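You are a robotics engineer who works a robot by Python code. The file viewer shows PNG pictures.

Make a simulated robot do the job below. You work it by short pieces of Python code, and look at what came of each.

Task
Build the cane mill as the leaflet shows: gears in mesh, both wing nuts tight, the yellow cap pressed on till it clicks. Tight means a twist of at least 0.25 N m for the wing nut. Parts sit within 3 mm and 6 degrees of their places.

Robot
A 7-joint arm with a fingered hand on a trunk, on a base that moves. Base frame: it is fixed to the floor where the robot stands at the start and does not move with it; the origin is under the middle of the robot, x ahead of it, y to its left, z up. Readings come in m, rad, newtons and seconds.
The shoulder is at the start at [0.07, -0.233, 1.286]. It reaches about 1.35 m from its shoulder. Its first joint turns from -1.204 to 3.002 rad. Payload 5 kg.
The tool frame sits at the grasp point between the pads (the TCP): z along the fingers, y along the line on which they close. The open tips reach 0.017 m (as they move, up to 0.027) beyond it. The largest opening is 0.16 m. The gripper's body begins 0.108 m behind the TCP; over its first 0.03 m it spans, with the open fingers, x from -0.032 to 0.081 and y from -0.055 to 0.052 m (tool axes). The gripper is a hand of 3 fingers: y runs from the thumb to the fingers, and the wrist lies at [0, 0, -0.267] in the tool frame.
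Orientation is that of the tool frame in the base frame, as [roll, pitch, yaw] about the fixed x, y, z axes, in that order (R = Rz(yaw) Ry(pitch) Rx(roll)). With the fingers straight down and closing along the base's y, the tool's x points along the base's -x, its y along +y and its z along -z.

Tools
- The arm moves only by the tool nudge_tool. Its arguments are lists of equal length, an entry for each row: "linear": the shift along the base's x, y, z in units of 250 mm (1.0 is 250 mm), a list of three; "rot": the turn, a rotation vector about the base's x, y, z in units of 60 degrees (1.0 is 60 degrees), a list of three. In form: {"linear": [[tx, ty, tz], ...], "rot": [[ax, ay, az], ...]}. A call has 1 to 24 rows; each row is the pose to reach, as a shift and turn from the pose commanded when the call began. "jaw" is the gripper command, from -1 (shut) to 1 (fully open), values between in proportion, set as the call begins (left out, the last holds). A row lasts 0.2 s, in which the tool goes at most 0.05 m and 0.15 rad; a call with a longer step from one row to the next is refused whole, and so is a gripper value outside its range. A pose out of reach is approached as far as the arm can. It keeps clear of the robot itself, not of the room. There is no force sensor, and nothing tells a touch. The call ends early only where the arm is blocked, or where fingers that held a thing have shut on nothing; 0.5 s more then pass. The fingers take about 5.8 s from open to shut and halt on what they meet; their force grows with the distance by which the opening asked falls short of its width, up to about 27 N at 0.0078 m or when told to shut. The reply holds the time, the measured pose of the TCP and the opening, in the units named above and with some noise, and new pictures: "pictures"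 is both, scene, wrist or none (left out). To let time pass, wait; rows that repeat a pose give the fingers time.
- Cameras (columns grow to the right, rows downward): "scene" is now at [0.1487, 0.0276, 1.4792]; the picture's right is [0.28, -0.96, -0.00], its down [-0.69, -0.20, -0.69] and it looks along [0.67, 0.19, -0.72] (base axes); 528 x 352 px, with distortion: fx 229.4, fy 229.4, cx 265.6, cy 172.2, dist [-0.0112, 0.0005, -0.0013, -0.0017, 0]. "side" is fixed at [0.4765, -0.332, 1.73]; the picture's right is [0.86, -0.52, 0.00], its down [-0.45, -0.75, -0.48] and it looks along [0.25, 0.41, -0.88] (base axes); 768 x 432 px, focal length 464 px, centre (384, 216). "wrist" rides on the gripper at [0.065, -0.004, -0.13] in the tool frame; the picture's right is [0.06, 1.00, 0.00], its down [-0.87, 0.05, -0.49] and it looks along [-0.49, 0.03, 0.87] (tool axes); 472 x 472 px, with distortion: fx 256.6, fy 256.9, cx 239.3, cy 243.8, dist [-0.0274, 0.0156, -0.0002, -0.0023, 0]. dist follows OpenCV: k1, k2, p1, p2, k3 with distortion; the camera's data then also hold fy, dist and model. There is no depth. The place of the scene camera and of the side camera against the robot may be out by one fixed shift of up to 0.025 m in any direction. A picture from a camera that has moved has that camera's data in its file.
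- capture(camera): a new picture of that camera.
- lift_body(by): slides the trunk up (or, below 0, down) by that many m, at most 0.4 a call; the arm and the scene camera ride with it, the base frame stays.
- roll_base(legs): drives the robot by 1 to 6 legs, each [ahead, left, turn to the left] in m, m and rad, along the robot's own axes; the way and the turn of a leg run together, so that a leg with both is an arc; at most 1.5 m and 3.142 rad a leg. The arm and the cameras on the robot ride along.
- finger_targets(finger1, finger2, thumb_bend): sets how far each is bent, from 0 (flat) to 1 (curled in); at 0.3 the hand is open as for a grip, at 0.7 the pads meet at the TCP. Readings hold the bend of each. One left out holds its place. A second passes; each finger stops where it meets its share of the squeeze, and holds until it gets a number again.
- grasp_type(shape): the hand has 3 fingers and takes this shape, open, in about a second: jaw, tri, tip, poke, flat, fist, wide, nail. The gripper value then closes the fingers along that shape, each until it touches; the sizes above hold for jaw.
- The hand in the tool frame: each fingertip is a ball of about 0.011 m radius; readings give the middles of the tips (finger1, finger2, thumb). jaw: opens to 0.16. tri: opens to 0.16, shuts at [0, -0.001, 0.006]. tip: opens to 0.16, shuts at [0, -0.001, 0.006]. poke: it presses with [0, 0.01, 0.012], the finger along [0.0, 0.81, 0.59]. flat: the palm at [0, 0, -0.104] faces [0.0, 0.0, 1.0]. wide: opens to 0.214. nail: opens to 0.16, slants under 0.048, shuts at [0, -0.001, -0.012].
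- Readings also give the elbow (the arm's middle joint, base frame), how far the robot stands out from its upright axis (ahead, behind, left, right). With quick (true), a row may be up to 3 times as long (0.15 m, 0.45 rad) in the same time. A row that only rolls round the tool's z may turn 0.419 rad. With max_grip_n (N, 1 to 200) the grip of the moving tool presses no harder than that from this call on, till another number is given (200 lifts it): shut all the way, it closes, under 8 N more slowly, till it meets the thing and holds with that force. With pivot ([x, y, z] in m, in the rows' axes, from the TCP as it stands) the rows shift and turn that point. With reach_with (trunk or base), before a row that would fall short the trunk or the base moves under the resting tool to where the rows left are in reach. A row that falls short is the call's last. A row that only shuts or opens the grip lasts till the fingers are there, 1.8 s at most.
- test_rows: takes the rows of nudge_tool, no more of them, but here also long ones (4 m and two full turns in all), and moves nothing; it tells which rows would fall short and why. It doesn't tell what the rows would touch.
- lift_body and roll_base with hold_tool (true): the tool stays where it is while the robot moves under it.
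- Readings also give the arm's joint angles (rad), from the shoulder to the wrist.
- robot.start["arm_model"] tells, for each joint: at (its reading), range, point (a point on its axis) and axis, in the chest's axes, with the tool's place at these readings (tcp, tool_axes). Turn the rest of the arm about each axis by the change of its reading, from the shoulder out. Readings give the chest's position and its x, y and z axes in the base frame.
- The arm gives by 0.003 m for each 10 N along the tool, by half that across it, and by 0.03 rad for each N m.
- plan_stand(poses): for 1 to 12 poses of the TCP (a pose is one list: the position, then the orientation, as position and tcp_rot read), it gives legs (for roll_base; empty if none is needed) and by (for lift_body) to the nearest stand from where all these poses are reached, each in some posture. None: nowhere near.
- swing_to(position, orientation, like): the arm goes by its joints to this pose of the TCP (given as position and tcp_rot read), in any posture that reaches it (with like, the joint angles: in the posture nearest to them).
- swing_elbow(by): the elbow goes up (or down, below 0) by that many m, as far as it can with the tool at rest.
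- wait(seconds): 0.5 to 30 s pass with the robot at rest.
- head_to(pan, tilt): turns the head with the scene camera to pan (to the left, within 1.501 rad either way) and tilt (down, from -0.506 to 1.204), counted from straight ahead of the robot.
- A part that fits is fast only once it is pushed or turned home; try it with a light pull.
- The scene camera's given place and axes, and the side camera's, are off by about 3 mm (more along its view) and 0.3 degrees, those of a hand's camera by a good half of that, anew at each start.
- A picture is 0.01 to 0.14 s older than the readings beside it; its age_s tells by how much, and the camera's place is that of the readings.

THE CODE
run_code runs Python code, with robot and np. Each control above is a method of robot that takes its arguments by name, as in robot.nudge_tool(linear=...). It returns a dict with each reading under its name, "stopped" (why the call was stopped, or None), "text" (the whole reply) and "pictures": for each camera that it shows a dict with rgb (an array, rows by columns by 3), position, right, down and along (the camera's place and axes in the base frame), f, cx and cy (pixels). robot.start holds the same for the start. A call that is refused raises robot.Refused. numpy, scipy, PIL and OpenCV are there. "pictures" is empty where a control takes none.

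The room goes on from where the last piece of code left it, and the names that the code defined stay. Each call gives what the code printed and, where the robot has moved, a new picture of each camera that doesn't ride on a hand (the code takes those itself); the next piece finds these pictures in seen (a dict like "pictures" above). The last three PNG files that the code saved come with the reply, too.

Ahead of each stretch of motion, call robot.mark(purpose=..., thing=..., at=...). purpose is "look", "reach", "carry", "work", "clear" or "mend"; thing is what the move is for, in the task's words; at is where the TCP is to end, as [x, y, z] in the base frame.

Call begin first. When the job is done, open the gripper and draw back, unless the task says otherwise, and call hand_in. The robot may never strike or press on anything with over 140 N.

Request:
begin()

```text
The code runs in /workdir/runs/start0.
t: 0.0
position: [0.2997, 0.3762, 1.1337]
tcp_rot: [-3.141, 0.0, -3.141]
grip_width: 0.16
shape: jaw
bend: [0.3, 0.3, 0.3]
fingertips: [[0.015, 0.0897, 0.0071], [-0.0152, 0.09, 0.0068], [0.0004, -0.0921, 0.0053]]
joint angles: [2.194, -0.347, -1.464, 1.915, -1.236, 0.497, 2.379]
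elbow: [0.4841, -0.0081, 1.5902]
trunk travel left (down, up): [-0.676, 0.264]
robot x, y, heading: [0.0019, 0.0025, -0.001]
stands out: [0.593, 0.28, 0.478, 0.321]
chest position: [0.0043, 0.0003, 1.2847]
chest axes: [[1.0, 0.0, -0.0032], [0.0, 1.0, -0.0003], [0.0032, 0.0003, 1.0]]
head pan, tilt: [0.279, 0.803]
at 0 s; pictures: scene, side
```

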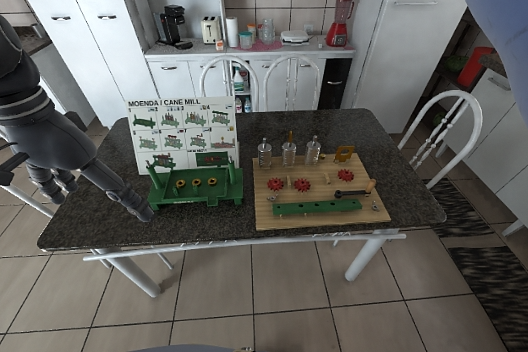

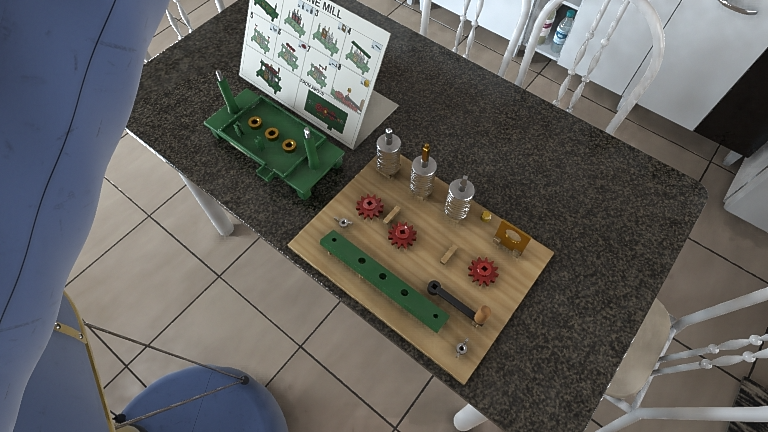

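```python
from PIL import Image
import cv2, os
print(robot.start.keys())
print(robot.start['arm_model'])
for k,v in robot.start['pictures'].items():
    print(k, {a:b for a,b in v.items() if a!='rgb'})
def crop(p, box, s, name):
    im = Image.fromarray(p['rgb'] if isinstance(p,dict) else p).crop(box)
    im = im.resize((int(im.width*s), int(im.height*s)), Image.LANCZOS)
    im.save(name)
sc = robot.start['pictures']['scene']; sd = robot.start['pictures']['side']
crop(sc,(115,85,255,225),7,'a.png')
crop(sd,(190,0,420,210),5,'b.png')
w = robot.capture(camera='wrist')
print(w['text'])
Image.fromarray(w['pictures']['wrist']['rgb']).save('c.png')
```

```text
dict_keys(['stopped', 'text', 't', 'position', 'tcp_rot', 'grip_width', 'shape', 'bend', 'fingertips', 'joint angles', 'elbow', 'trunk travel left (down, up)', 'robot x, y, heading', 'stands out', 'chest position', 'chest axes', 'head pan, tilt', 'pictures', 'arm_model'])
{'at': [2.1937, -0.34802, -1.46398, 1.91393, -1.23639, 0.49777, 2.37958], 'range': [[-1.15192, 2.96706], [-0.40143, 2.56563], [-2.56563, 2.56563], [0.03491, 2.51327], [-1.46608, 1.46608], [-2.00713, 2.00713], [-3.00197, 3.00197]], 'point': [[0.0659, -0.1457, 0.0007], [0.0659, -0.2337, 0.0007], [0.1942, -0.1762, 0.0935], [0.481, -0.007, 0.3059], [0.2603, 0.3417, 0.2006], [0.2918, 0.3743, 0.118], [0.2921, 0.3743, 0.063]], 'axis': [[0.0, -1.0, -0.0003], [0.586, 0.0003, -0.8103], [0.7617, 0.3409, 0.551], [-0.5532, -0.1005, 0.827], [0.6038, 0.6356, 0.4811], [-0.7237, 0.6901, -0.0035], [0.0054, 0.0006, -1.0]], 'slides': [False, False, False, False, False, False, False], 'tcp': [0.2932, 0.3744, -0.1487], 'tool_axes': [[-1.0, -0.0004, -0.0054], [-0.0004, 1.0, 0.0006], [0.0054, 0.0006, -1.0]]}
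scene {'position': array([0.1487, 0.0276, 1.4792]), 'right': array([ 2.762e-01, -9.611e-01, -5.000e-04]), 'down': array([-0.6936, -0.1989, -0.6924]), 'along': array([ 0.6653,  0.1916, -0.7215]), 'f': 229.4, 'cx': 265.6, 'cy': 172.2, 'fy': 229.4, 'dist': array([-0.0112,  0.0005, -0.0013, -0.0017,  0.    ]), 'model': 'radial', 'age_s': 0.019}
wrist {'position': array([0.2345, 0.3718, 1.2641]), 'right': array([-6.28e-02,  9.98e-01, -8.00e-04]), 'down': array([0.869 , 0.055 , 0.4918]), 'along': array([ 0.4909,  0.0302, -0.8707]), 'f': 256.6, 'cx': 239.3, 'cy': 243.8, 'fy': 256.9, 'dist': array([-0.0274,  0.0156, -0.0002, -0.0023,  0.    ]), 'model': 'radial', 'age_s': 0.032}
side {'position': array([ 0.4765, -0.332 ,  1.73  ]), 'right': array([ 0.8564, -0.5163,  0.    ]), 'down': array([-0.452 , -0.7497, -0.4833]), 'along': array([ 0.2495,  0.4139, -0.8755]), 'f': 464.2, 'cx': 384.0, 'cy': 216.0, 'age_s': 0.05}
taken
at 0 s; pictures: a.png, b.png, c.png
```

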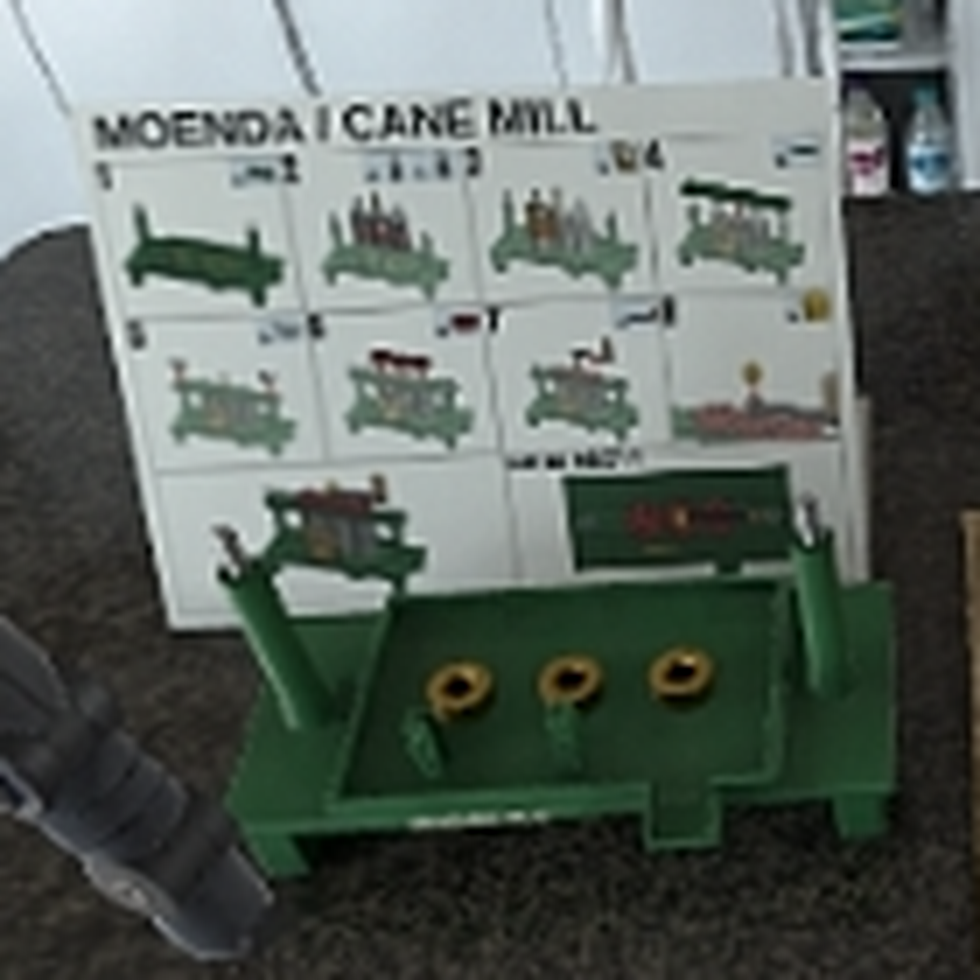

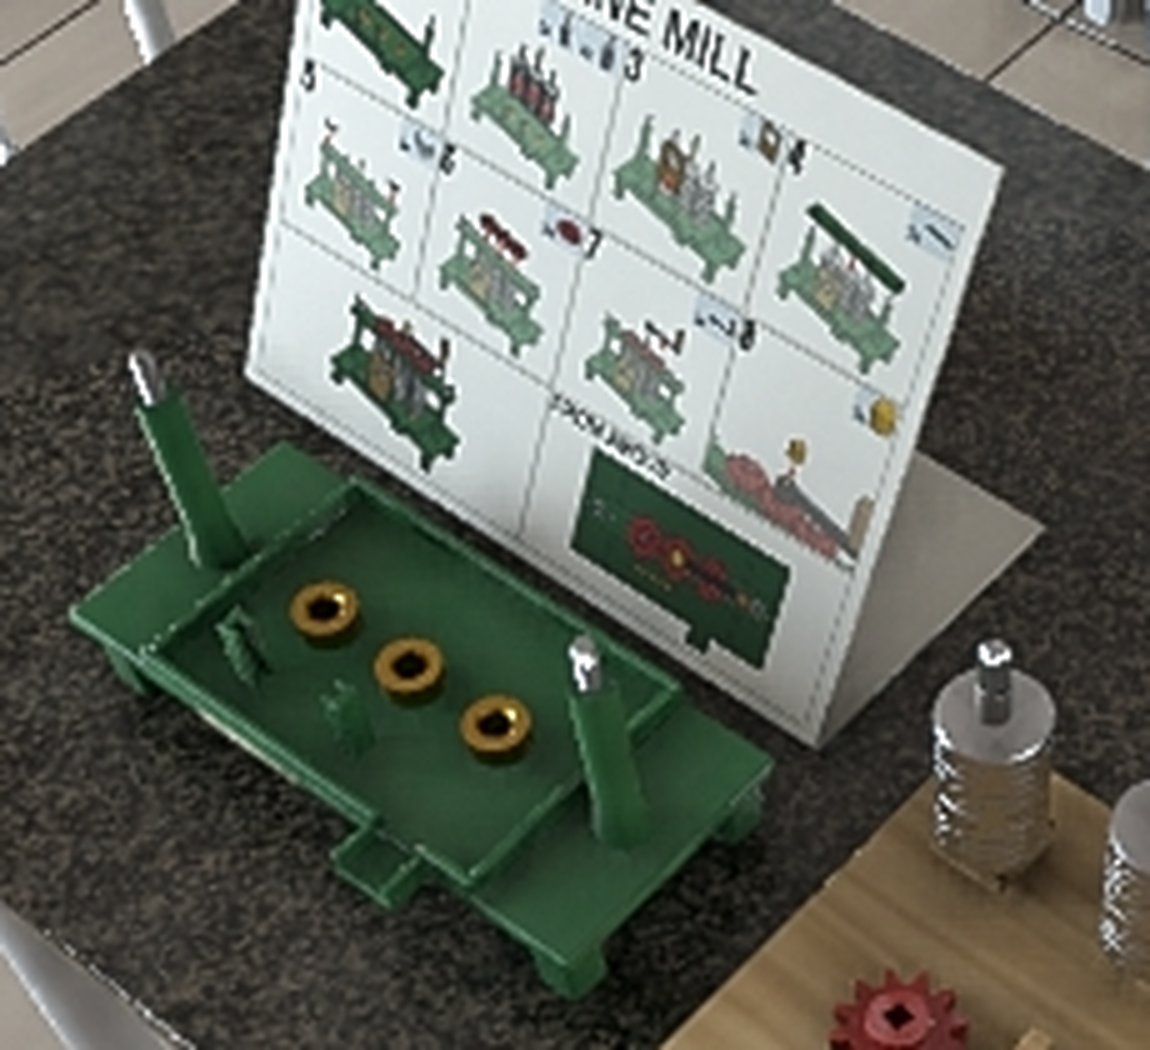

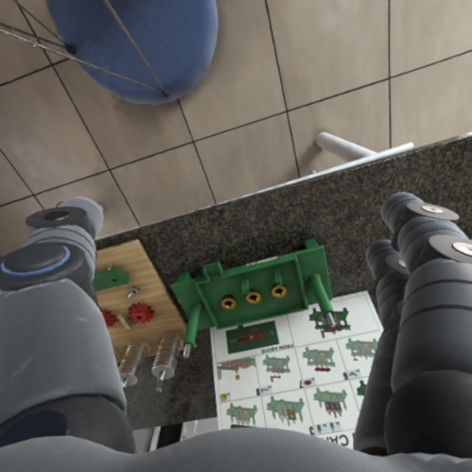

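```python
crop(sd,(280,110,570,390),4.5,'a.png')
crop(sc,(245,120,405,240),7,'b.png')
wp0 = w['pictures']['wrist']
im = Image.fromarray(wp0['rgb']).crop((160,230,400,440)).rotate(180); im.resize((1200,1050),Image.LANCZOS).save('c.png')
```

```text
at 0 s; pictures: a.png, b.png, c.png
```

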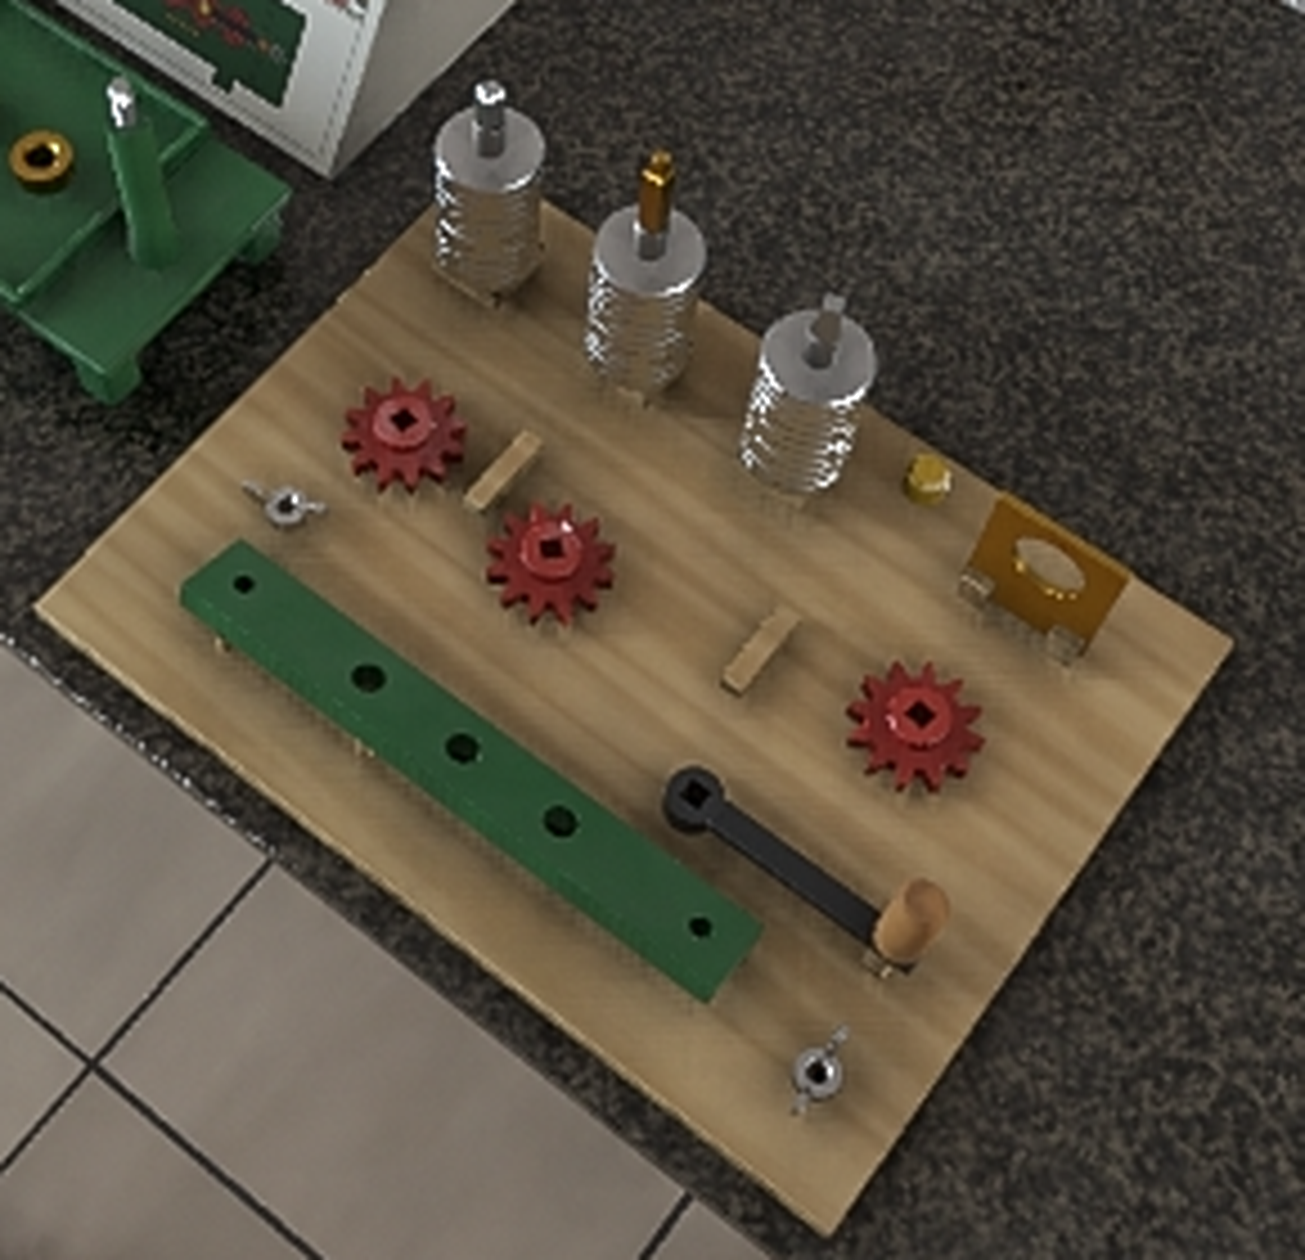

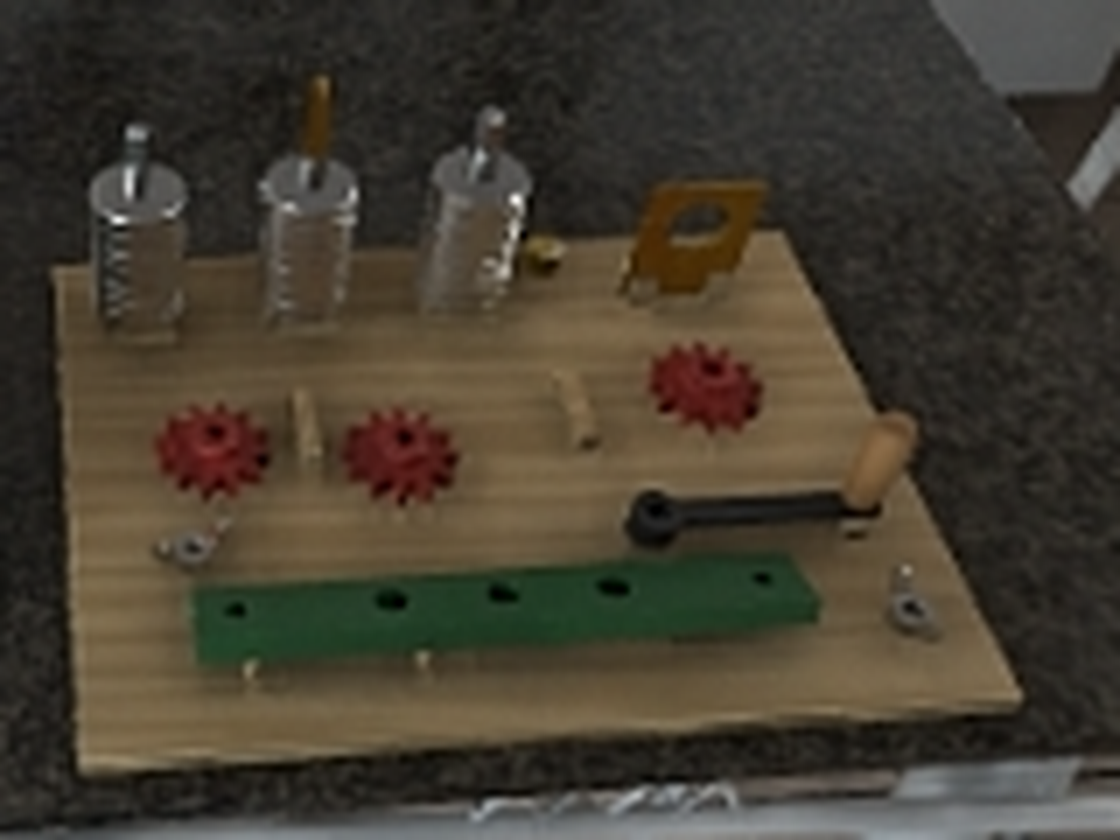

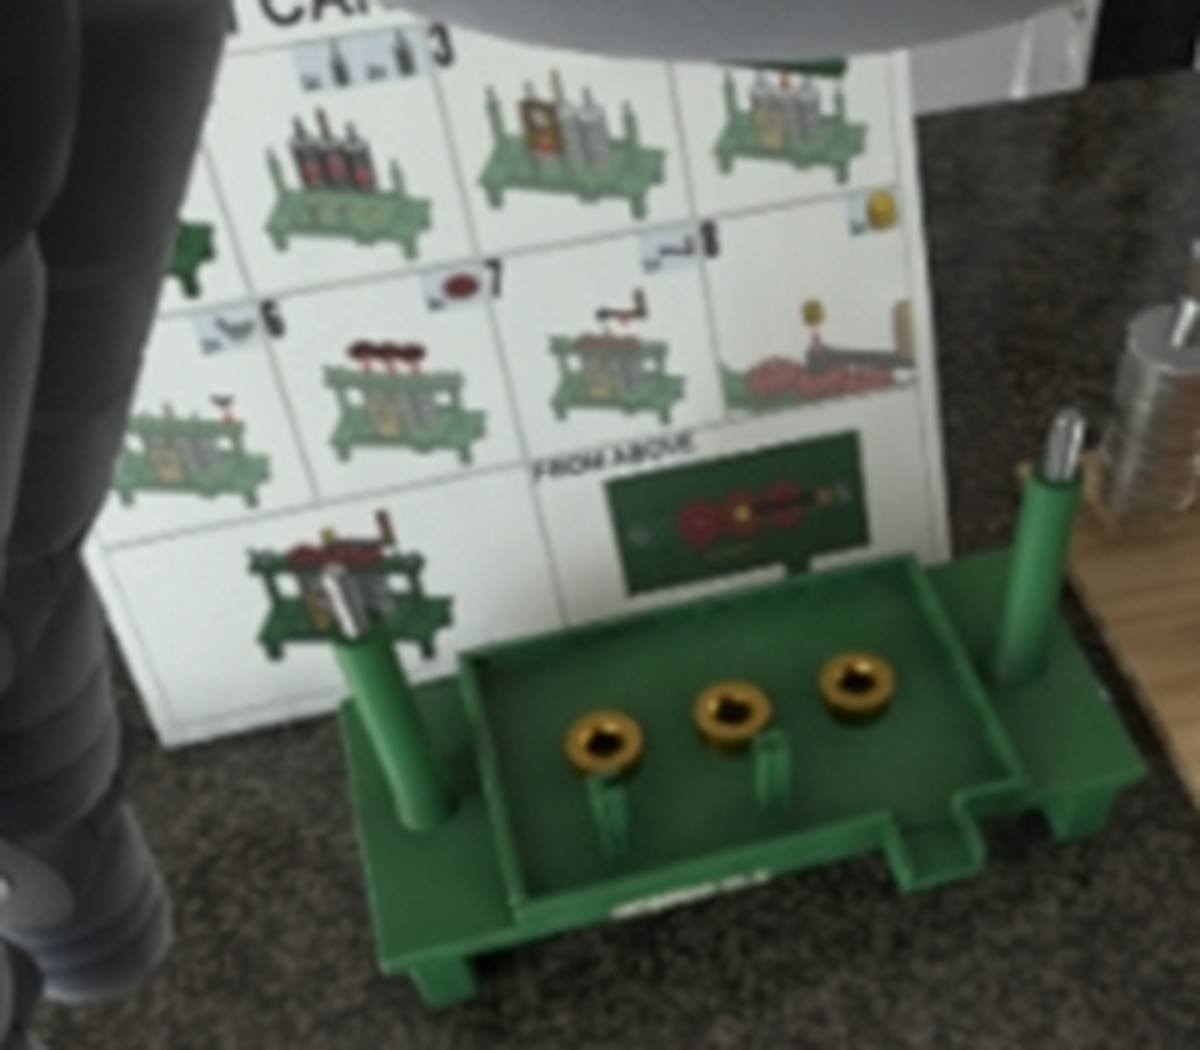

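```python
from scipy.spatial.transform import Rotation as Rot
from scipy.optimize import least_squares
from PIL import ImageDraw
import time
np.set_printoptions(precision=4, suppress=True, linewidth=150)
def cap(cam, n=1):
    ps=[robot.capture(camera=cam)['pictures'][cam] for _ in range(n)]
    p=dict(ps[-1])
    p['rgb']=np.clip(np.mean([q['rgb'].astype(float) for q in ps],0)+0.5,0,255).astype(np.uint8)
    for k in ['position','right','down','along']:
        p[k]=np.mean([q[k] for q in ps],0)
    p['all']=[{k:q[k] for k in ['position','right','down','along']} for q in ps]
    return p
def KD(p):
    K=np.array([[p['f'],0,p['cx']],[0,p.get('fy',p['f']),p['cy']],[0,0,1.]])
    D=np.array(p.get('dist',np.zeros(5)),float)
    return K,D
def Rc(p):
    M=np.stack([p['right'],p['down'],p['along']],1)
    U,S,Vt=np.linalg.svd(M); return U@Vt
def ray(p,uv):
    K,D=KD(p)
    xy=cv2.undistortPoints(np.array([[uv]],float),K,D)[0,0]
    d=Rc(p)@np.array([xy[0],xy[1],1.]); return np.array(p['position'],float), d/np.linalg.norm(d)
def proj(p,X):
    K,D=KD(p); X=np.atleast_2d(np.array(X,float))
    Xc=(X-p['position'])@Rc(p)
    uv,_=cv2.projectPoints(Xc,np.zeros(3),np.zeros(3),K,D); return uv[:,0,:]
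def onz(p,uv,z):
    o,d=ray(p,uv); return o+d*(z-o[2])/d[2]
def tri(obs):
    A=np.zeros((3,3));b=np.zeros(3)
    for p,uv in obs:
        o,d=ray(p,uv); M=np.eye(3)-np.outer(d,d); A+=M;b+=M@o
    X=np.linalg.solve(A,b)
    return X,[np.round(proj(p,X)[0]-uv,2) for p,uv in obs]
def zoom(p,box,s,name,pts=None,grid=10,lines=None,gamma=1.0):
    a=p['rgb'] if isinstance(p,dict) else p
    if gamma!=1.0: a=(255*(a/255.)**gamma).astype(np.uint8)
    im=Image.fromarray(a).crop(box); im=im.resize((int(im.width*s),int(im.height*s)),Image.BICUBIC)
    d=ImageDraw.Draw(im)
    f=lambda u,v:((u-box[0]+0.5)*s,(v-box[1]+0.5)*s)
    if grid:
        for u in range((box[0]//grid+1)*grid,box[2],grid):
            x,_=f(u,0); d.line([(x,0),(x,6)],fill=(255,255,0)); d.text((x+2,6),str(u),fill=(255,255,0))
        for v in range((box[1]//grid+1)*grid,box[3],grid):
            _,y=f(0,v); d.line([(0,y),(6,y)],fill=(255,255,0)); d.text((8,y-5),str(v),fill=(255,255,0))
    if pts is not None:
        for u,v in pts:
            x,y=f(u,v); d.line([(x-4,y),(x+4,y)],fill=(0,255,255)); d.line([(x,y-4),(x,y+4)],fill=(0,255,255))
    if lines is not None:
        for L in lines:
            d.line([f(u,v) for u,v in L],fill=(0,255,255))
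    im.save(name); return im
t0=time.time()
S0=cap('side',12); C0=cap('scene',12); W0=cap('wrist',12)
print(time.time()-t0)
print(np.std([q['position'] for q in W0['all']],0), np.std([q['along'] for q in W0['all']],0))
print(np.std([q['position'] for q in C0['all']],0), np.std([q['along'] for q in C0['all']],0))
zoom(S0,(195,60,355,205),7,'a.png')
zoom(C0,(140,145,255,215),10,'b.png')
zoom(W0,(165,230,345,365),6,'c.png')
print(robot.capture(camera='side').keys())
```

```text
12.330699682235718
[0. 0. 0.] [0. 0. 0.]
[0. 0. 0.] [0. 0. 0.]
dict_keys(['stopped', 'text', 'taken', 'pictures'])
at 0 s; pictures: a.png, b.png, c.png
```

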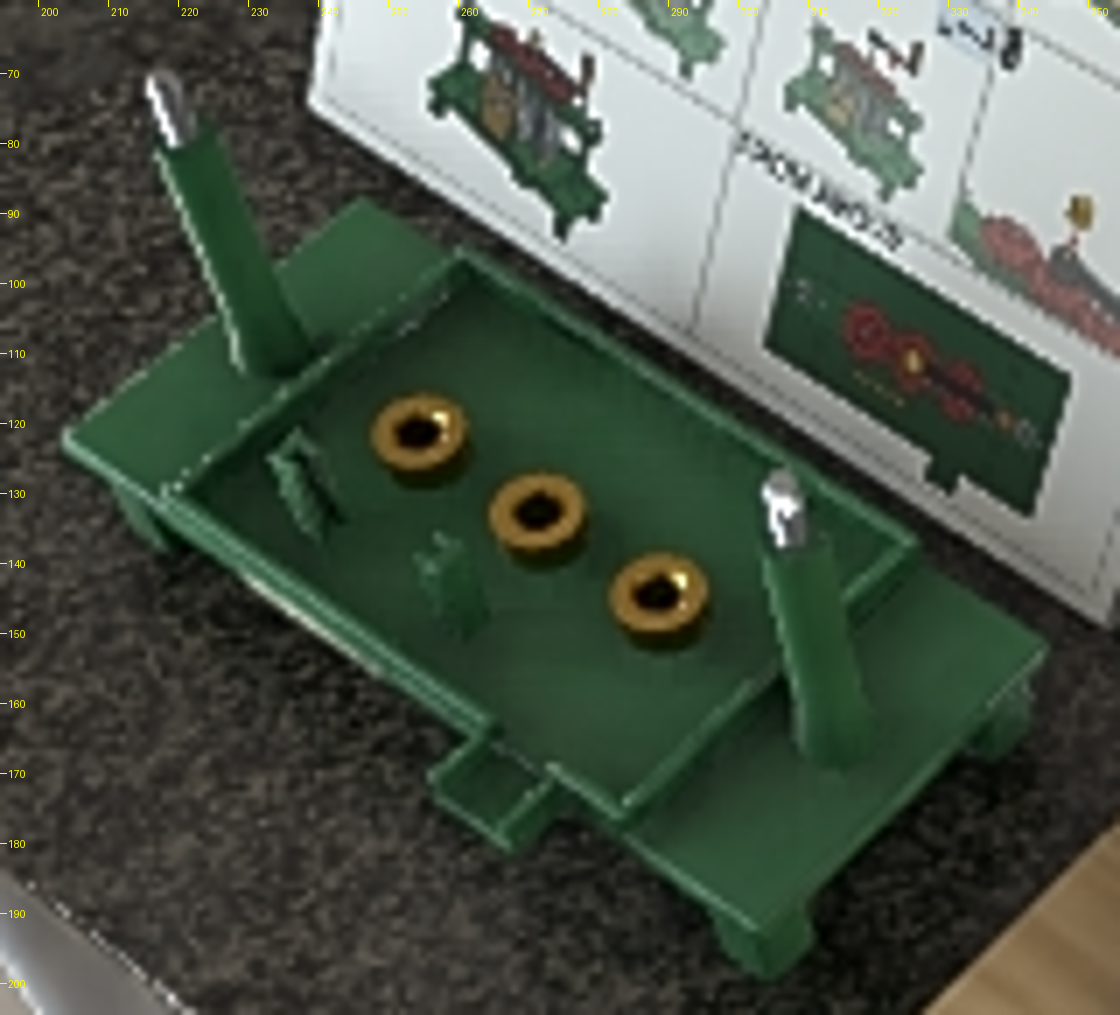

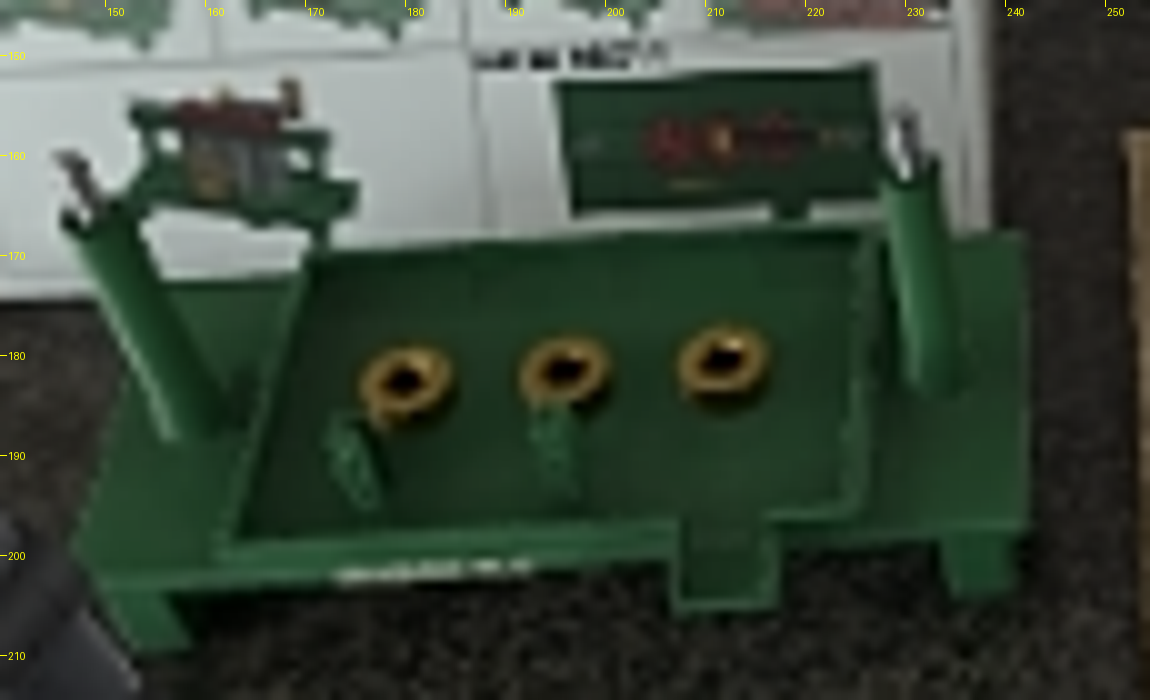

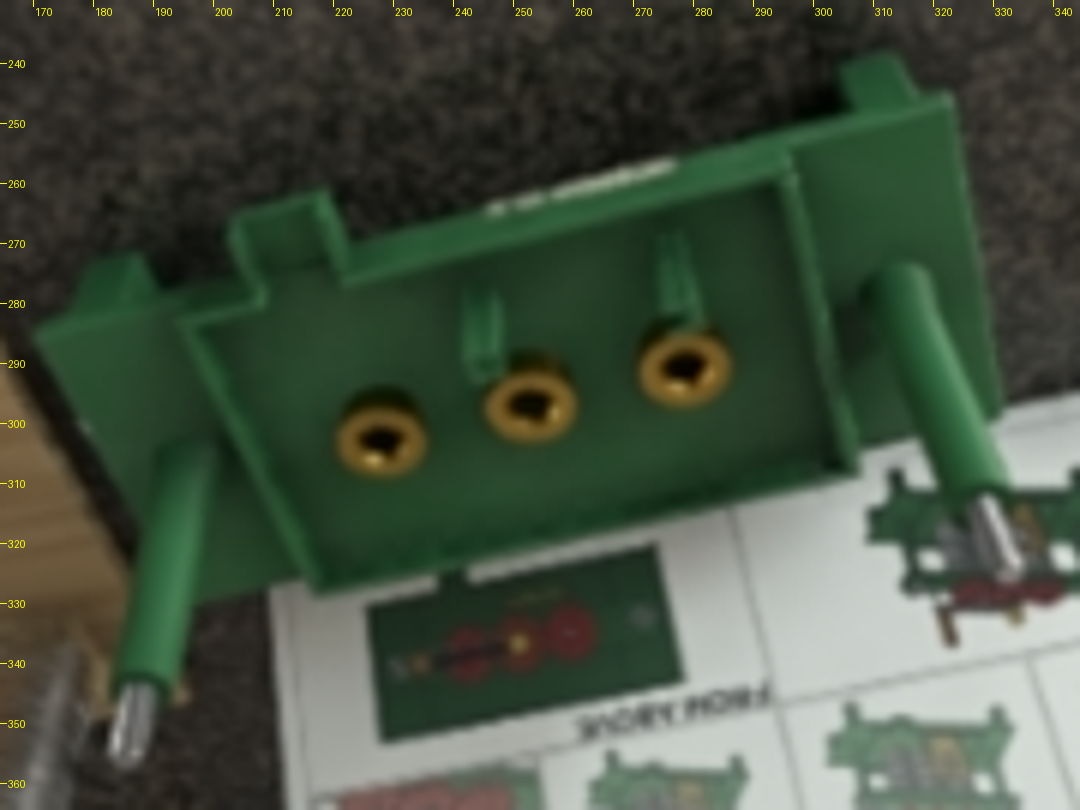

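```python
def Z(box,s): return lambda x,y:(box[0]+x/s-0.5, box[1]+y/s-0.5)
zs=Z((195,60),7); zc=Z((140,145),10); zw=Z((165,230),6)
P={'bL':[zs(419,432),zc(406,381),zw(685,370)],
'bM':[zs(538,511),zc(565,370),zw(531,406)],
'bR':[zs(659,593),zc(722,360),zw(382,441)],
'FR':[zs(762,930),zc(1028,522),zw(38,338)],
'FL':[zs(63,438),zc(85,575),zw(950,100)],
'sL':[zs(160,80),zc(68,158),zw(1012,570)],
'sR':[zs(782,482),zc(900,115),zw(125,755)]}
for k,v in P.items():
    print(k, tri(list(zip([S0,C0,W0],v))))
    print('   s+c',tri([(S0,v[0]),(C0,v[1])])[0],' s+w',tri([(S0,v[0]),(W0,v[2])])[0],' c+w',tri([(C0,v[1]),(W0,v[2])])[0])
zs=Z((280,110),4.5); zc=Z((245,120),7)
Q={'r1top':[zs(490,92),zc(137,130)],'r2top':[zs(660,158),zc(321,78)],'r3top':[zs(835,302),zc(493,113)],
'r1face':[zs(490,148),zc(138,188)],'r2face':[zs(650,248),zc(311,180)],'r3face':[zs(818,354),zc(481,171)],
'g1':[zs(404,419),zc(215,431)],'g2':[zs(552,548),zc(404,436)],'g3':[zs(921,714),zc(713,368)],
'n1':[zs(286,506),zc(191,548)],'n2':[zs(818,1072),zc(912,608)],
'h1':[zs(243,583),zc(235,609)],'h2':[zs(368,677),zc(392,600)],'h3':[zs(462,747),zc(503,593)],'h4':[zs(560,821),zc(612,587)],'h5':[zs(700,927),zc(763,578)],
'crank':[zs(695,794),zc(655,510)],'knob':[zs(925,900),zc(893,428)],'cap':[zs(930,470),zc(545,246)],
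'plateTL':[zs(1003,494),zc(657,186)],'plateTR':[zs(1130,574),zc(768,182)],
'bFL':[zs(35,605),zc(80,768)],'bFR':[zs(830,1232),zc(1021,698)],'bBR':[zs(1235,640),zc(783,231)]}
for k,v in Q.items():
    print(k, tri(list(zip([S0,C0],v))))
```

```text
bL (array([0.5925, 0.4812, 0.8403]), [array([-0.37,  0.61]), array([0.3 , 1.61]), array([1.26, 3.45])])
   s+c [0.594  0.4802 0.8457]  s+w [0.5918 0.4816 0.8358]  c+w [0.5874 0.4782 0.8457]
bM (array([0.6137, 0.4279, 0.8395]), [array([-0.41,  0.64]), array([0.31, 1.69]), array([1.21, 3.59])])
   s+c [0.6153 0.4271 0.845 ]  s+w [0.6129 0.428  0.835 ]  c+w [0.6089 0.4257 0.8443]
bR (array([0.6345, 0.3745, 0.839 ]), [array([-0.42,  0.6 ]), array([0.3 , 1.73]), array([1.1 , 3.59])])
   s+c [0.6361 0.3739 0.8446]  s+w [0.6336 0.3743 0.8346]  c+w [0.63   0.373  0.8432]
FR (array([0.6071, 0.2457, 0.8221]), [array([-0.49,  0.4 ]), array([0.2 , 1.65]), array([0.76, 3.21])])
   s+c [0.6089 0.2453 0.8269]  s+w [0.6059 0.2452 0.8183]  c+w [0.6036 0.2455 0.8257]
FL (array([0.4855, 0.5532, 0.8294]), [array([0.24, 0.67]), array([-1.32,  2.36]), array([-0.18,  4.84])])
   s+c [0.4858 0.5399 0.8465]  s+w [0.483  0.5579 0.8217]  c+w [0.4882 0.5557 0.8235]
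sL (array([0.5654, 0.5567, 0.956 ]), [array([0.26, 0.55]), array([0.06, 2.13]), array([1.68, 4.68])])
   s+c [0.5648 0.5505 0.9657]  s+w [0.5642 0.5581 0.9512]  c+w [0.5676 0.5581 0.9532]
sR (array([0.6635, 0.3005, 0.955 ]), [array([-0.46,  1.  ]), array([0.53, 1.81]), array([1.49, 4.55])])
   s+c [0.6654 0.3013 0.9594]  s+w [0.6628 0.2997 0.9514]  c+w [0.6593 0.2995 0.9574]
r1top (array([0.8243, 0.2268, 0.9323]), [array([-0.11, -0.99]), array([0.34, 0.45])])
r2top (array([0.8585, 0.1331, 0.9617]), [array([-0.1 , -1.14]), array([0.37, 0.5 ])])
r3top (array([0.8968, 0.0409, 0.9304]), [array([-0.03, -0.84]), array([0.27, 0.35])])
r1face (array([0.8241, 0.2259, 0.8907]), [array([-0.13, -1.27]), array([0.44, 0.57])])
r2face (array([0.8597, 0.1333, 0.8897]), [array([-0.08, -1.19]), array([0.4 , 0.52])])
r3face (array([0.8942, 0.0407, 0.89  ]), [array([-0.04, -1.26]), array([0.41, 0.53])])
g1 (array([0.7299, 0.1543, 0.8077]), [array([-0.03, -1.08]), array([0.39, 0.51])])
g2 (array([0.7555, 0.0523, 0.8074]), [array([ 0.01, -1.1 ]), array([0.39, 0.5 ])])
g3 (array([ 0.8602, -0.1124,  0.8043]), [array([ 0.04, -1.25]), array([0.43, 0.51])])
n1 (array([0.6565, 0.1481, 0.7948]), [array([-0.  , -1.27]), array([0.47, 0.62])])
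n2 (array([ 0.723 , -0.2228,  0.7923]), [array([ 0.16, -1.69]), array([0.65, 0.72])])
h1 (array([0.6153, 0.1143, 0.8083]), [array([ 0.03, -1.28]), array([0.48, 0.65])])
h2 (array([0.643 , 0.039 , 0.8079]), [array([ 0.07, -1.23]), array([0.46, 0.6 ])])
h3 (array([ 0.6633, -0.0149,  0.8073]), [array([ 0.08, -1.24]), array([0.46, 0.59])])
h4 (array([ 0.6841, -0.0688,  0.805 ]), [array([ 0.11, -1.38]), array([0.52, 0.64])])
h5 (array([ 0.7117, -0.144 ,  0.8046]), [array([ 0.12, -1.44]), array([0.54, 0.64])])
crank (array([ 0.7473, -0.0882,  0.7986]), [array([ 0.09, -1.56]), array([0.57, 0.69])])
knob (array([ 0.7885, -0.1946,  0.8545]), [array([ 0.07, -1.26]), array([0.46, 0.51])])
cap (array([ 0.9474, -0.0061,  0.7985]), [array([-0.01, -1.  ]), array([0.32, 0.41])])
plateTL (array([ 0.9311, -0.06  ,  0.8731]), [array([-0.01, -1.03]), array([0.33, 0.41])])
plateTR (array([ 0.9556, -0.1231,  0.8716]), [array([ 0.  , -0.84]), array([0.27, 0.32])])
bFL (array([0.5232, 0.1689, 0.7814]), [array([ 0.03, -0.62]), array([0.24, 0.34])])
bFR (array([ 0.6913, -0.2795,  0.7784]), [array([ 0.23, -1.99]), array([0.8 , 0.85])])
bBR (array([ 1.0279, -0.1563,  0.7799]), [array([ 0.01, -0.89]), array([0.28, 0.33])])
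at 0 s; pictures: none, as the robot has not moved
```

```python
R0=np.diag([-1.,1,-1])
def Ryaw(deg): return Rot.from_euler('z',deg,degrees=True).as_matrix()@R0
def Rof(r): return Rot.from_euler('xyz',r['tcp_rot']).as_matrix()
cmd={'p':np.array(robot.start['position'],float),'R':Ryaw(0)}
def rows_for(poses):
    lin=[((np.array(p)-cmd['p'])/0.25).tolist() for p,R in poses]
    rot=[(Rot.from_matrix(R@cmd['R'].T).as_rotvec()/np.radians(60)).tolist() for p,R in poses]
    return lin,rot
def test(poses):
    lin,rot=rows_for(poses)
    r=robot.test_rows(linear=lin,rot=rot); return r
r=test([((0.5,0.37,1.12),Ryaw(35)),((0.86,0.133,1.05),Ryaw(111)),((0.86,0.133,0.88),Ryaw(111)),((0.86,0.133,1.08),Ryaw(111)),((0.613,0.428,1.08),Ryaw(111)),((0.613,0.428,0.92),Ryaw(111)),((0.565,0.557,0.97),Ryaw(111)),((0.947,0,0.97),Ryaw(111)),((0.947,0,0.8),Ryaw(111)),((0.723,-0.22,0.8),Ryaw(111)),((0.656,0.148,0.8),Ryaw(111))])
print(r)
def pose6(p,R): return list(map(float,p))+Rot.from_matrix(R).as_euler('xyz').tolist()
print(robot.plan_stand(poses=[pose6(p,Ryaw(y)) for p,y in [((0.565,0.557,0.97),111),((0.565,0.557,0.97),-60),((0.947,0,0.8),111),((0.723,-0.22,0.8),111),((0.613,0.428,1.1),111),((0.94,-0.09,0.87),111)]]))
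print(Rot.from_matrix(Rof(robot.start)@R0.T).as_rotvec())
```

```text
{'stopped': None, 'text': 'would fall short: row 7, 8 (row 7: joint 2, 5 at its end (1 is at the shoulder); short by 0.121 m and 0.0 rad; another posture of the arm reaches the last pose; with reach_with the robot looks for a place from which the rows are in reach)\nfingertips at the last pose, as now bent (base frame): [[0.577, 0.1, 0.794], [0.566, 0.128, 0.794], [0.741, 0.18, 0.796]]', 'would fall short': 'row 7, 8 (row 7: joint 2, 5 at its end (1 is at the shoulder); short by 0.121 m and 0.0 rad; another posture of the arm reaches the last pose; with reach_with the robot looks for a place from which the rows are in reach)', 'fingertips at the last pose, as now bent (base frame)': [[0.577, 0.1, 0.794], [0.566, 0.128, 0.794], [0.741, 0.18, 0.796]], 'pictures': {}}
{'stopped': None, 'text': 'legs: [[0.075, 0.15, 0.0]]\nby: 0.0', 'legs': [[0.075, 0.15, 0.0]], 'by': 0.0, 'pictures': {}}
[-0.0006 -0.      0.0006]
at 0 s; pictures: scene, side
```

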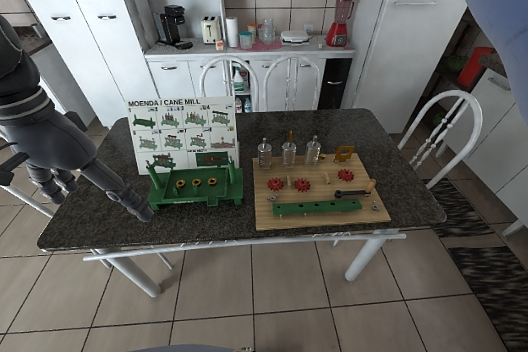

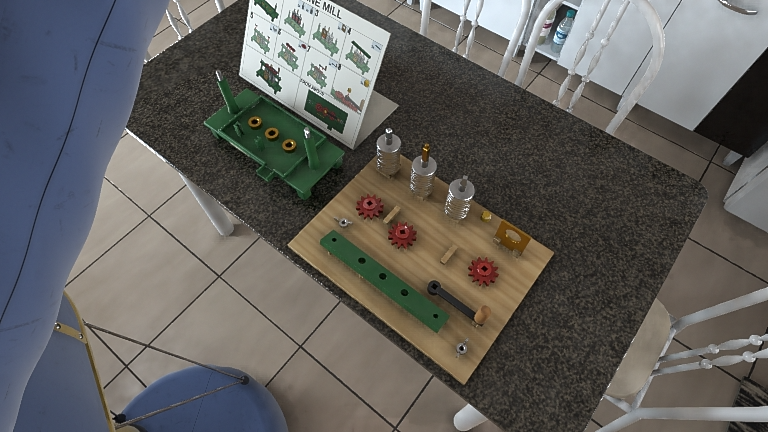

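```python
AM=robot.start['arm_model']
q0=np.array(AM['at']); rng=np.array(AM['range']); PT=np.array(AM['point']); AX=np.array(AM['axis']); AX/=np.linalg.norm(AX,axis=1)[:,None]
def fk(q, allp=False):
    R=np.eye(3); t=np.zeros(3); pts=[];axs=[]
    for i in range(7):
        p=R@PT[i]+t; a=R@AX[i]; pts.append(p); axs.append(a)
        Ri=cv2.Rodrigues(a*(q[i]-q0[i]))[0]
        R=Ri@R; t=Ri@(t-p)+p
    P=R@np.array(AM['tcp'])+t; RR=R@np.array(AM['tool_axes']).T
    return (P,RR,np.array(pts),np.array(axs)) if allp else (P,RR)
print(fk(np.zeros(7),True))
from scipy.optimize import minimize
mid=rng.mean(1); half=(rng[:,1]-rng[:,0])/2
def margin(Pc,qi=None):
    # best min joint margin for tool down at chest-frame point
    def con(x):
        P,R=fk(np.r_[x[:6],0]); return np.r_[P-Pc,R[:2,2]]
    x0=np.r_[(q0 if qi is None else qi)[:6],0]
    r=minimize(lambda x:-x[6],x0,constraints=[{'type':'eq','fun':con},{'type':'ineq','fun':lambda x:np.r_[x[:6]-rng[:6,0]-x[6],rng[:6,1]-x[:6]-x[6]]}],method='SLSQP',options={'maxiter':60})
    return (r.x[6] if np.abs(con(r.x)).max()<1e-3 else -9), r.x[:6]
T=np.array([(0.565,0.557,0.95),(0.565,0.557,1.05),(0.613,0.428,1.1),(0.613,0.428,0.92),(0.947,0,0.8),(0.9,0.04,1.05),(0.94,-0.09,1.0),(0.723,-0.22,0.8),(0.656,0.148,0.8)])
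for bx,by,th,dz in [(0,0,0,0),(0.075,0.15,0,0),(0.1,0.2,0,0),(0.08,0.15,0.37,0),(0.05,0.1,0.37,0),(0.0,0.0,0.37,0),(0.05,0.15,0.37,0.1),(0.05,0.15,0.37,-0.1),(0.1,0.15,0.2,0.1)]:
    Rz=Rot.from_euler('z',th).as_matrix()
    ms=[margin(Rz.T@(t-np.array([bx,by,1.2847+dz])))[0] for t in T]
    print((bx,by,th,dz),np.round(ms,2))
```

```text
(array([ 0.0703, -0.233 , -1.3461]), array([[ 0.    ,  1.    ,  0.0033],
       [ 1.    , -0.    ,  0.0005],
       [ 0.0005,  0.0033, -1.    ]]), array([[ 0.0659, -0.1457,  0.0007],
       [ 0.0659, -0.2337,  0.0007],
       [ 0.0665, -0.2336, -0.1678],
       [ 0.1054, -0.2334, -0.5608],
       [ 0.0691, -0.2332, -0.9852],
       [ 0.0694, -0.2332, -1.0794],
       [ 0.0696, -0.2331, -1.1344]]), array([[ 0.    , -1.    , -0.0003],
       [-1.    ,  0.0001, -0.0032],
       [ 0.0032,  0.0003, -1.    ],
       [-0.    , -1.    , -0.0004],
       [-1.    ,  0.0001, -0.0033],
       [-0.    , -1.    , -0.0005],
       [ 0.0033,  0.0005, -1.    ]]))
(0, 0, 0, 0) [-0.25 -0.25  0.03  0.03  0.38  0.35  0.33 -1.43  0.44]
(0.075, 0.15, 0, 0) [ 0.06  0.07  0.3   0.26  0.4   0.35  0.32 -2.02  0.43]
(0.1, 0.2, 0, 0) [  0.13   0.15   0.38   0.33   0.4    0.34   0.3  -13.48   0.36]
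(0.08, 0.15, 0.37, 0) [  0.38   0.4    0.47   0.47  -3.06  -2.12  -2.21  -2.09 -20.85]
(0.05, 0.1, 0.37, 0) [ 0.33  0.34  0.49  0.47 -1.33  0.25 -2.28 -2.13 -9.  ]
(0.0, 0.0, 0.37, 0) [ 0.19  0.19  0.4   0.4  -8.81  0.28 -2.78 -1.13  0.41]
(0.05, 0.15, 0.37, 0.1) [ 0.38  0.4   0.47  0.44 -1.31 -2.72 -1.37 -0.45 -5.59]
(0.05, 0.15, 0.37, -0.1) [ 0.41  0.42  0.48  0.48 -1.69 -5.63 -2.3  -1.87 -0.58]
(0.1, 0.15, 0.2, 0.1) [ 0.21  0.23  0.44  0.4  -7.41 -1.4  -5.96 -1.11 -0.68]
at 0 s; pictures: none, as the robot has not moved
```

```python
def ik(Pc,Rc_,q,n=60,center=0.1):
    q=q.copy()
    for it in range(n):
        P,R,pts,axs=fk(q,True)
        e=np.r_[Pc-P,Rot.from_matrix(Rc_@R.T).as_rotvec()]
        J=np.vstack([np.cross(axs,P-pts).T,axs.T])
        Jp=J.T@np.linalg.inv(J@J.T+1e-5*np.eye(6))
        m=np.linalg.norm(e); 
        if m>0.1: e*=0.1/m
        g=-((q-mid)/half)**5/half; g[6]=0
        q+=Jp@e+np.clip(center*(np.eye(7)-Jp@J)@g,-0.05,0.05)
    return q
def margin2(Pc):
    q=ik(Pc,Ryaw(60),q0); return margin(Pc,q)
for bx,by,th,dz in [(0,0,0,0),(0.075,0.15,0,0),(0.1,0.25,0,0),(0.1,0.35,0,0),(0.08,0.15,0.37,0),(0.05,0.1,0.37,0),(0.0,0.2,0.37,0),(0.0,0.25,0.37,0),(0.0,0.0,0.37,0),(0.0,0.2,0.37,0.1),(0.0,0.2,0.37,-0.1),(0.0,0.2,0.37,-0.2),(0.05,0.25,0.2,0.0)]:
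    Rz=Rot.from_euler('z',th).as_matrix()
    ms=[margin2(Rz.T@(t-np.array([bx,by,1.2847+dz]))) for t in T]
    el=Rz@fk(np.r_[ms[3][1],0],True)[2][3]+np.array([bx,by,1.2847+dz])
    print((bx,by,th,dz),np.round([m[0] for m in ms],2),'elbow@mill',np.round(el,2),np.round(ms[3][1],2))
```

```text
(0, 0, 0, 0) [-0.25 -0.25  0.03  0.03  0.38  0.35  0.33  0.39  0.44] elbow@mill [0.57 0.01 1.33] [ 1.67 -0.37 -1.71  1.24 -1.44  0.14]
(0.075, 0.15, 0, 0) [0.06 0.07 0.3  0.26 0.4  0.35 0.32 0.35 0.43] elbow@mill [0.68 0.03 1.42] [ 1.84 -0.14 -1.85  1.8  -1.2   0.19]
(0.1, 0.25, 0, 0) [0.2  0.23 0.45 0.4  0.39 0.32 0.28 0.32 0.33] elbow@mill [0.69 0.05 1.47] [ 1.93 -0.01 -1.95  2.04 -1.07  0.16]
(0.1, 0.35, 0, 0) [0.34 0.38 0.33 0.33 0.38 0.27 0.25 0.3  0.29] elbow@mill [0.7  0.05 1.46] [ 1.9   0.18 -1.94  2.18 -1.13  0.1 ]
(0.08, 0.15, 0.37, 0) [0.38 0.4  0.47 0.47 0.36 0.22 0.18 0.18 0.25] elbow@mill [0.73 0.08 1.5 ] [ 1.99  0.18 -2.1   2.04 -1.    0.19]
(0.05, 0.1, 0.37, 0) [0.33 0.34 0.49 0.47 0.37 0.25 0.21 0.25 0.35] elbow@mill [0.7  0.06 1.49] [ 1.98  0.12 -2.1   1.89 -1.    0.24]
(0.0, 0.2, 0.37, 0) [0.47 0.49 0.44 0.43 0.36 0.2  0.17 0.21 0.36] elbow@mill [0.67 0.06 1.49] [ 1.98  0.31 -2.13  1.99 -1.03  0.2 ]
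(0.0, 0.25, 0.37, 0) [0.47 0.48 0.43 0.42 0.35 0.17 0.15 0.17 0.35] elbow@mill [0.67 0.06 1.48] [ 1.99  0.4  -2.14  2.06 -1.04  0.16]
(0.0, 0.0, 0.37, 0) [0.19 0.19 0.4  0.4  0.38 0.28 0.26 0.32 0.41] elbow@mill [0.63 0.03 1.46] [ 1.91 -0.01 -2.06  1.59 -1.07  0.33]
(0.0, 0.2, 0.37, 0.1) [0.46 0.47 0.44 0.43 0.43 0.26 0.26 0.41 0.42] elbow@mill [0.69 0.07 1.49] [ 1.81  0.31 -2.14  1.93 -1.04  0.05]
(0.0, 0.2, 0.37, -0.1) [0.49 0.49 0.43 0.44 0.28 0.13 0.1  0.   0.31] elbow@mill [0.63 0.04 1.47] [ 2.15  0.32 -2.13  2.01 -1.03  0.36]
(0.0, 0.2, 0.37, -0.2) [ 0.49  0.48  0.4   0.44  0.21  0.07  0.02 -0.15  0.28] elbow@mill [0.58 0.02 1.44] [ 2.31  0.32 -2.12  1.99 -1.03  0.53]
(0.05, 0.25, 0.2, 0.0) [0.39 0.41 0.45 0.45 0.37 0.24 0.22 0.27 0.33] elbow@mill [0.68 0.06 1.49] [ 1.98  0.19 -2.08  2.06 -1.01  0.17]
at 0 s; pictures: none, as the robot has not moved
```

```python
print('base front', onz(W0,(150,103),0.25), onz(W0,(217,20),0.25), 'leg', onz(W0,(322,140),0.0), 'chair', onz(C0,(50,213),0.0), onz(C0,(5,187),0.45))
robot.mark(purpose='reach', thing='rollers (a stand from which all parts and the mill are in reach)', at=[0.18,0.65,1.134])
r=robot.roll_base(legs=[[0.053,0.195,0.33]])
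print(r['text'])
r=robot.head_to(pan=-0.15,tilt=0.9)
print(r['text'])
```

```text
base front [0.264  0.0619 0.25  ] [0.0252 0.2908 0.25  ] leg [0.3722 0.7642 0.    ] chair [0.637  1.8882 0.    ] [0.5546 1.7435 0.45  ]
t: 3.0
position: [0.1781, 0.658, 1.1319]
tcp_rot: [-3.14, -0.002, -2.801]
grip_width: 0.1601
shape: jaw
bend: [0.3, 0.3, 0.3]
fingertips: [[0.0142, 0.0901, 0.0065], [-0.015, 0.0904, 0.0064], [0.0004, -0.0921, 0.0053]]
joint angles: [2.058, -0.372, -1.381, 1.894, -1.421, 0.426, 2.34]
elbow: [0.5064, 0.3816, 1.5304]
trunk travel left (down, up): [-0.676, 0.264]
robot x, y, heading: [0.0213, 0.2066, 0.34]
stands out: [0.623, 0.28, 0.479, 0.321]
chest position: [0.0234, 0.2046, 1.2857]
chest axes: [[0.9428, 0.3333, -0.0034], [-0.3333, 0.9428, -0.0013], [0.0028, 0.0024, 1.0]]
head pan, tilt: [0.279, 0.803]
t: 4.3
position: [0.1779, 0.6574, 1.1339]
tcp_rot: [3.141, -0.002, -2.801]
grip_width: 0.1601
shape: jaw
bend: [0.3, 0.3, 0.3]
fingertips: [[0.0142, 0.0901, 0.0065], [-0.015, 0.0904, 0.0064], [0.0004, -0.0921, 0.0053]]
joint angles: [2.058, -0.372, -1.381, 1.895, -1.419, 0.426, 2.342]
elbow: [0.5087, 0.3811, 1.5318]
trunk travel left (down, up): [-0.676, 0.264]
robot x, y, heading: [0.0214, 0.2061, 0.338]
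stands out: [0.623, 0.28, 0.478, 0.322]
chest position: [0.023, 0.2032, 1.2859]
chest axes: [[0.943, 0.3328, -0.0033], [-0.3328, 0.943, -0.0004], [0.003, 0.0015, 1.0]]
head pan, tilt: [-0.15, 0.901]
at 4 s; pictures: scene, side
```

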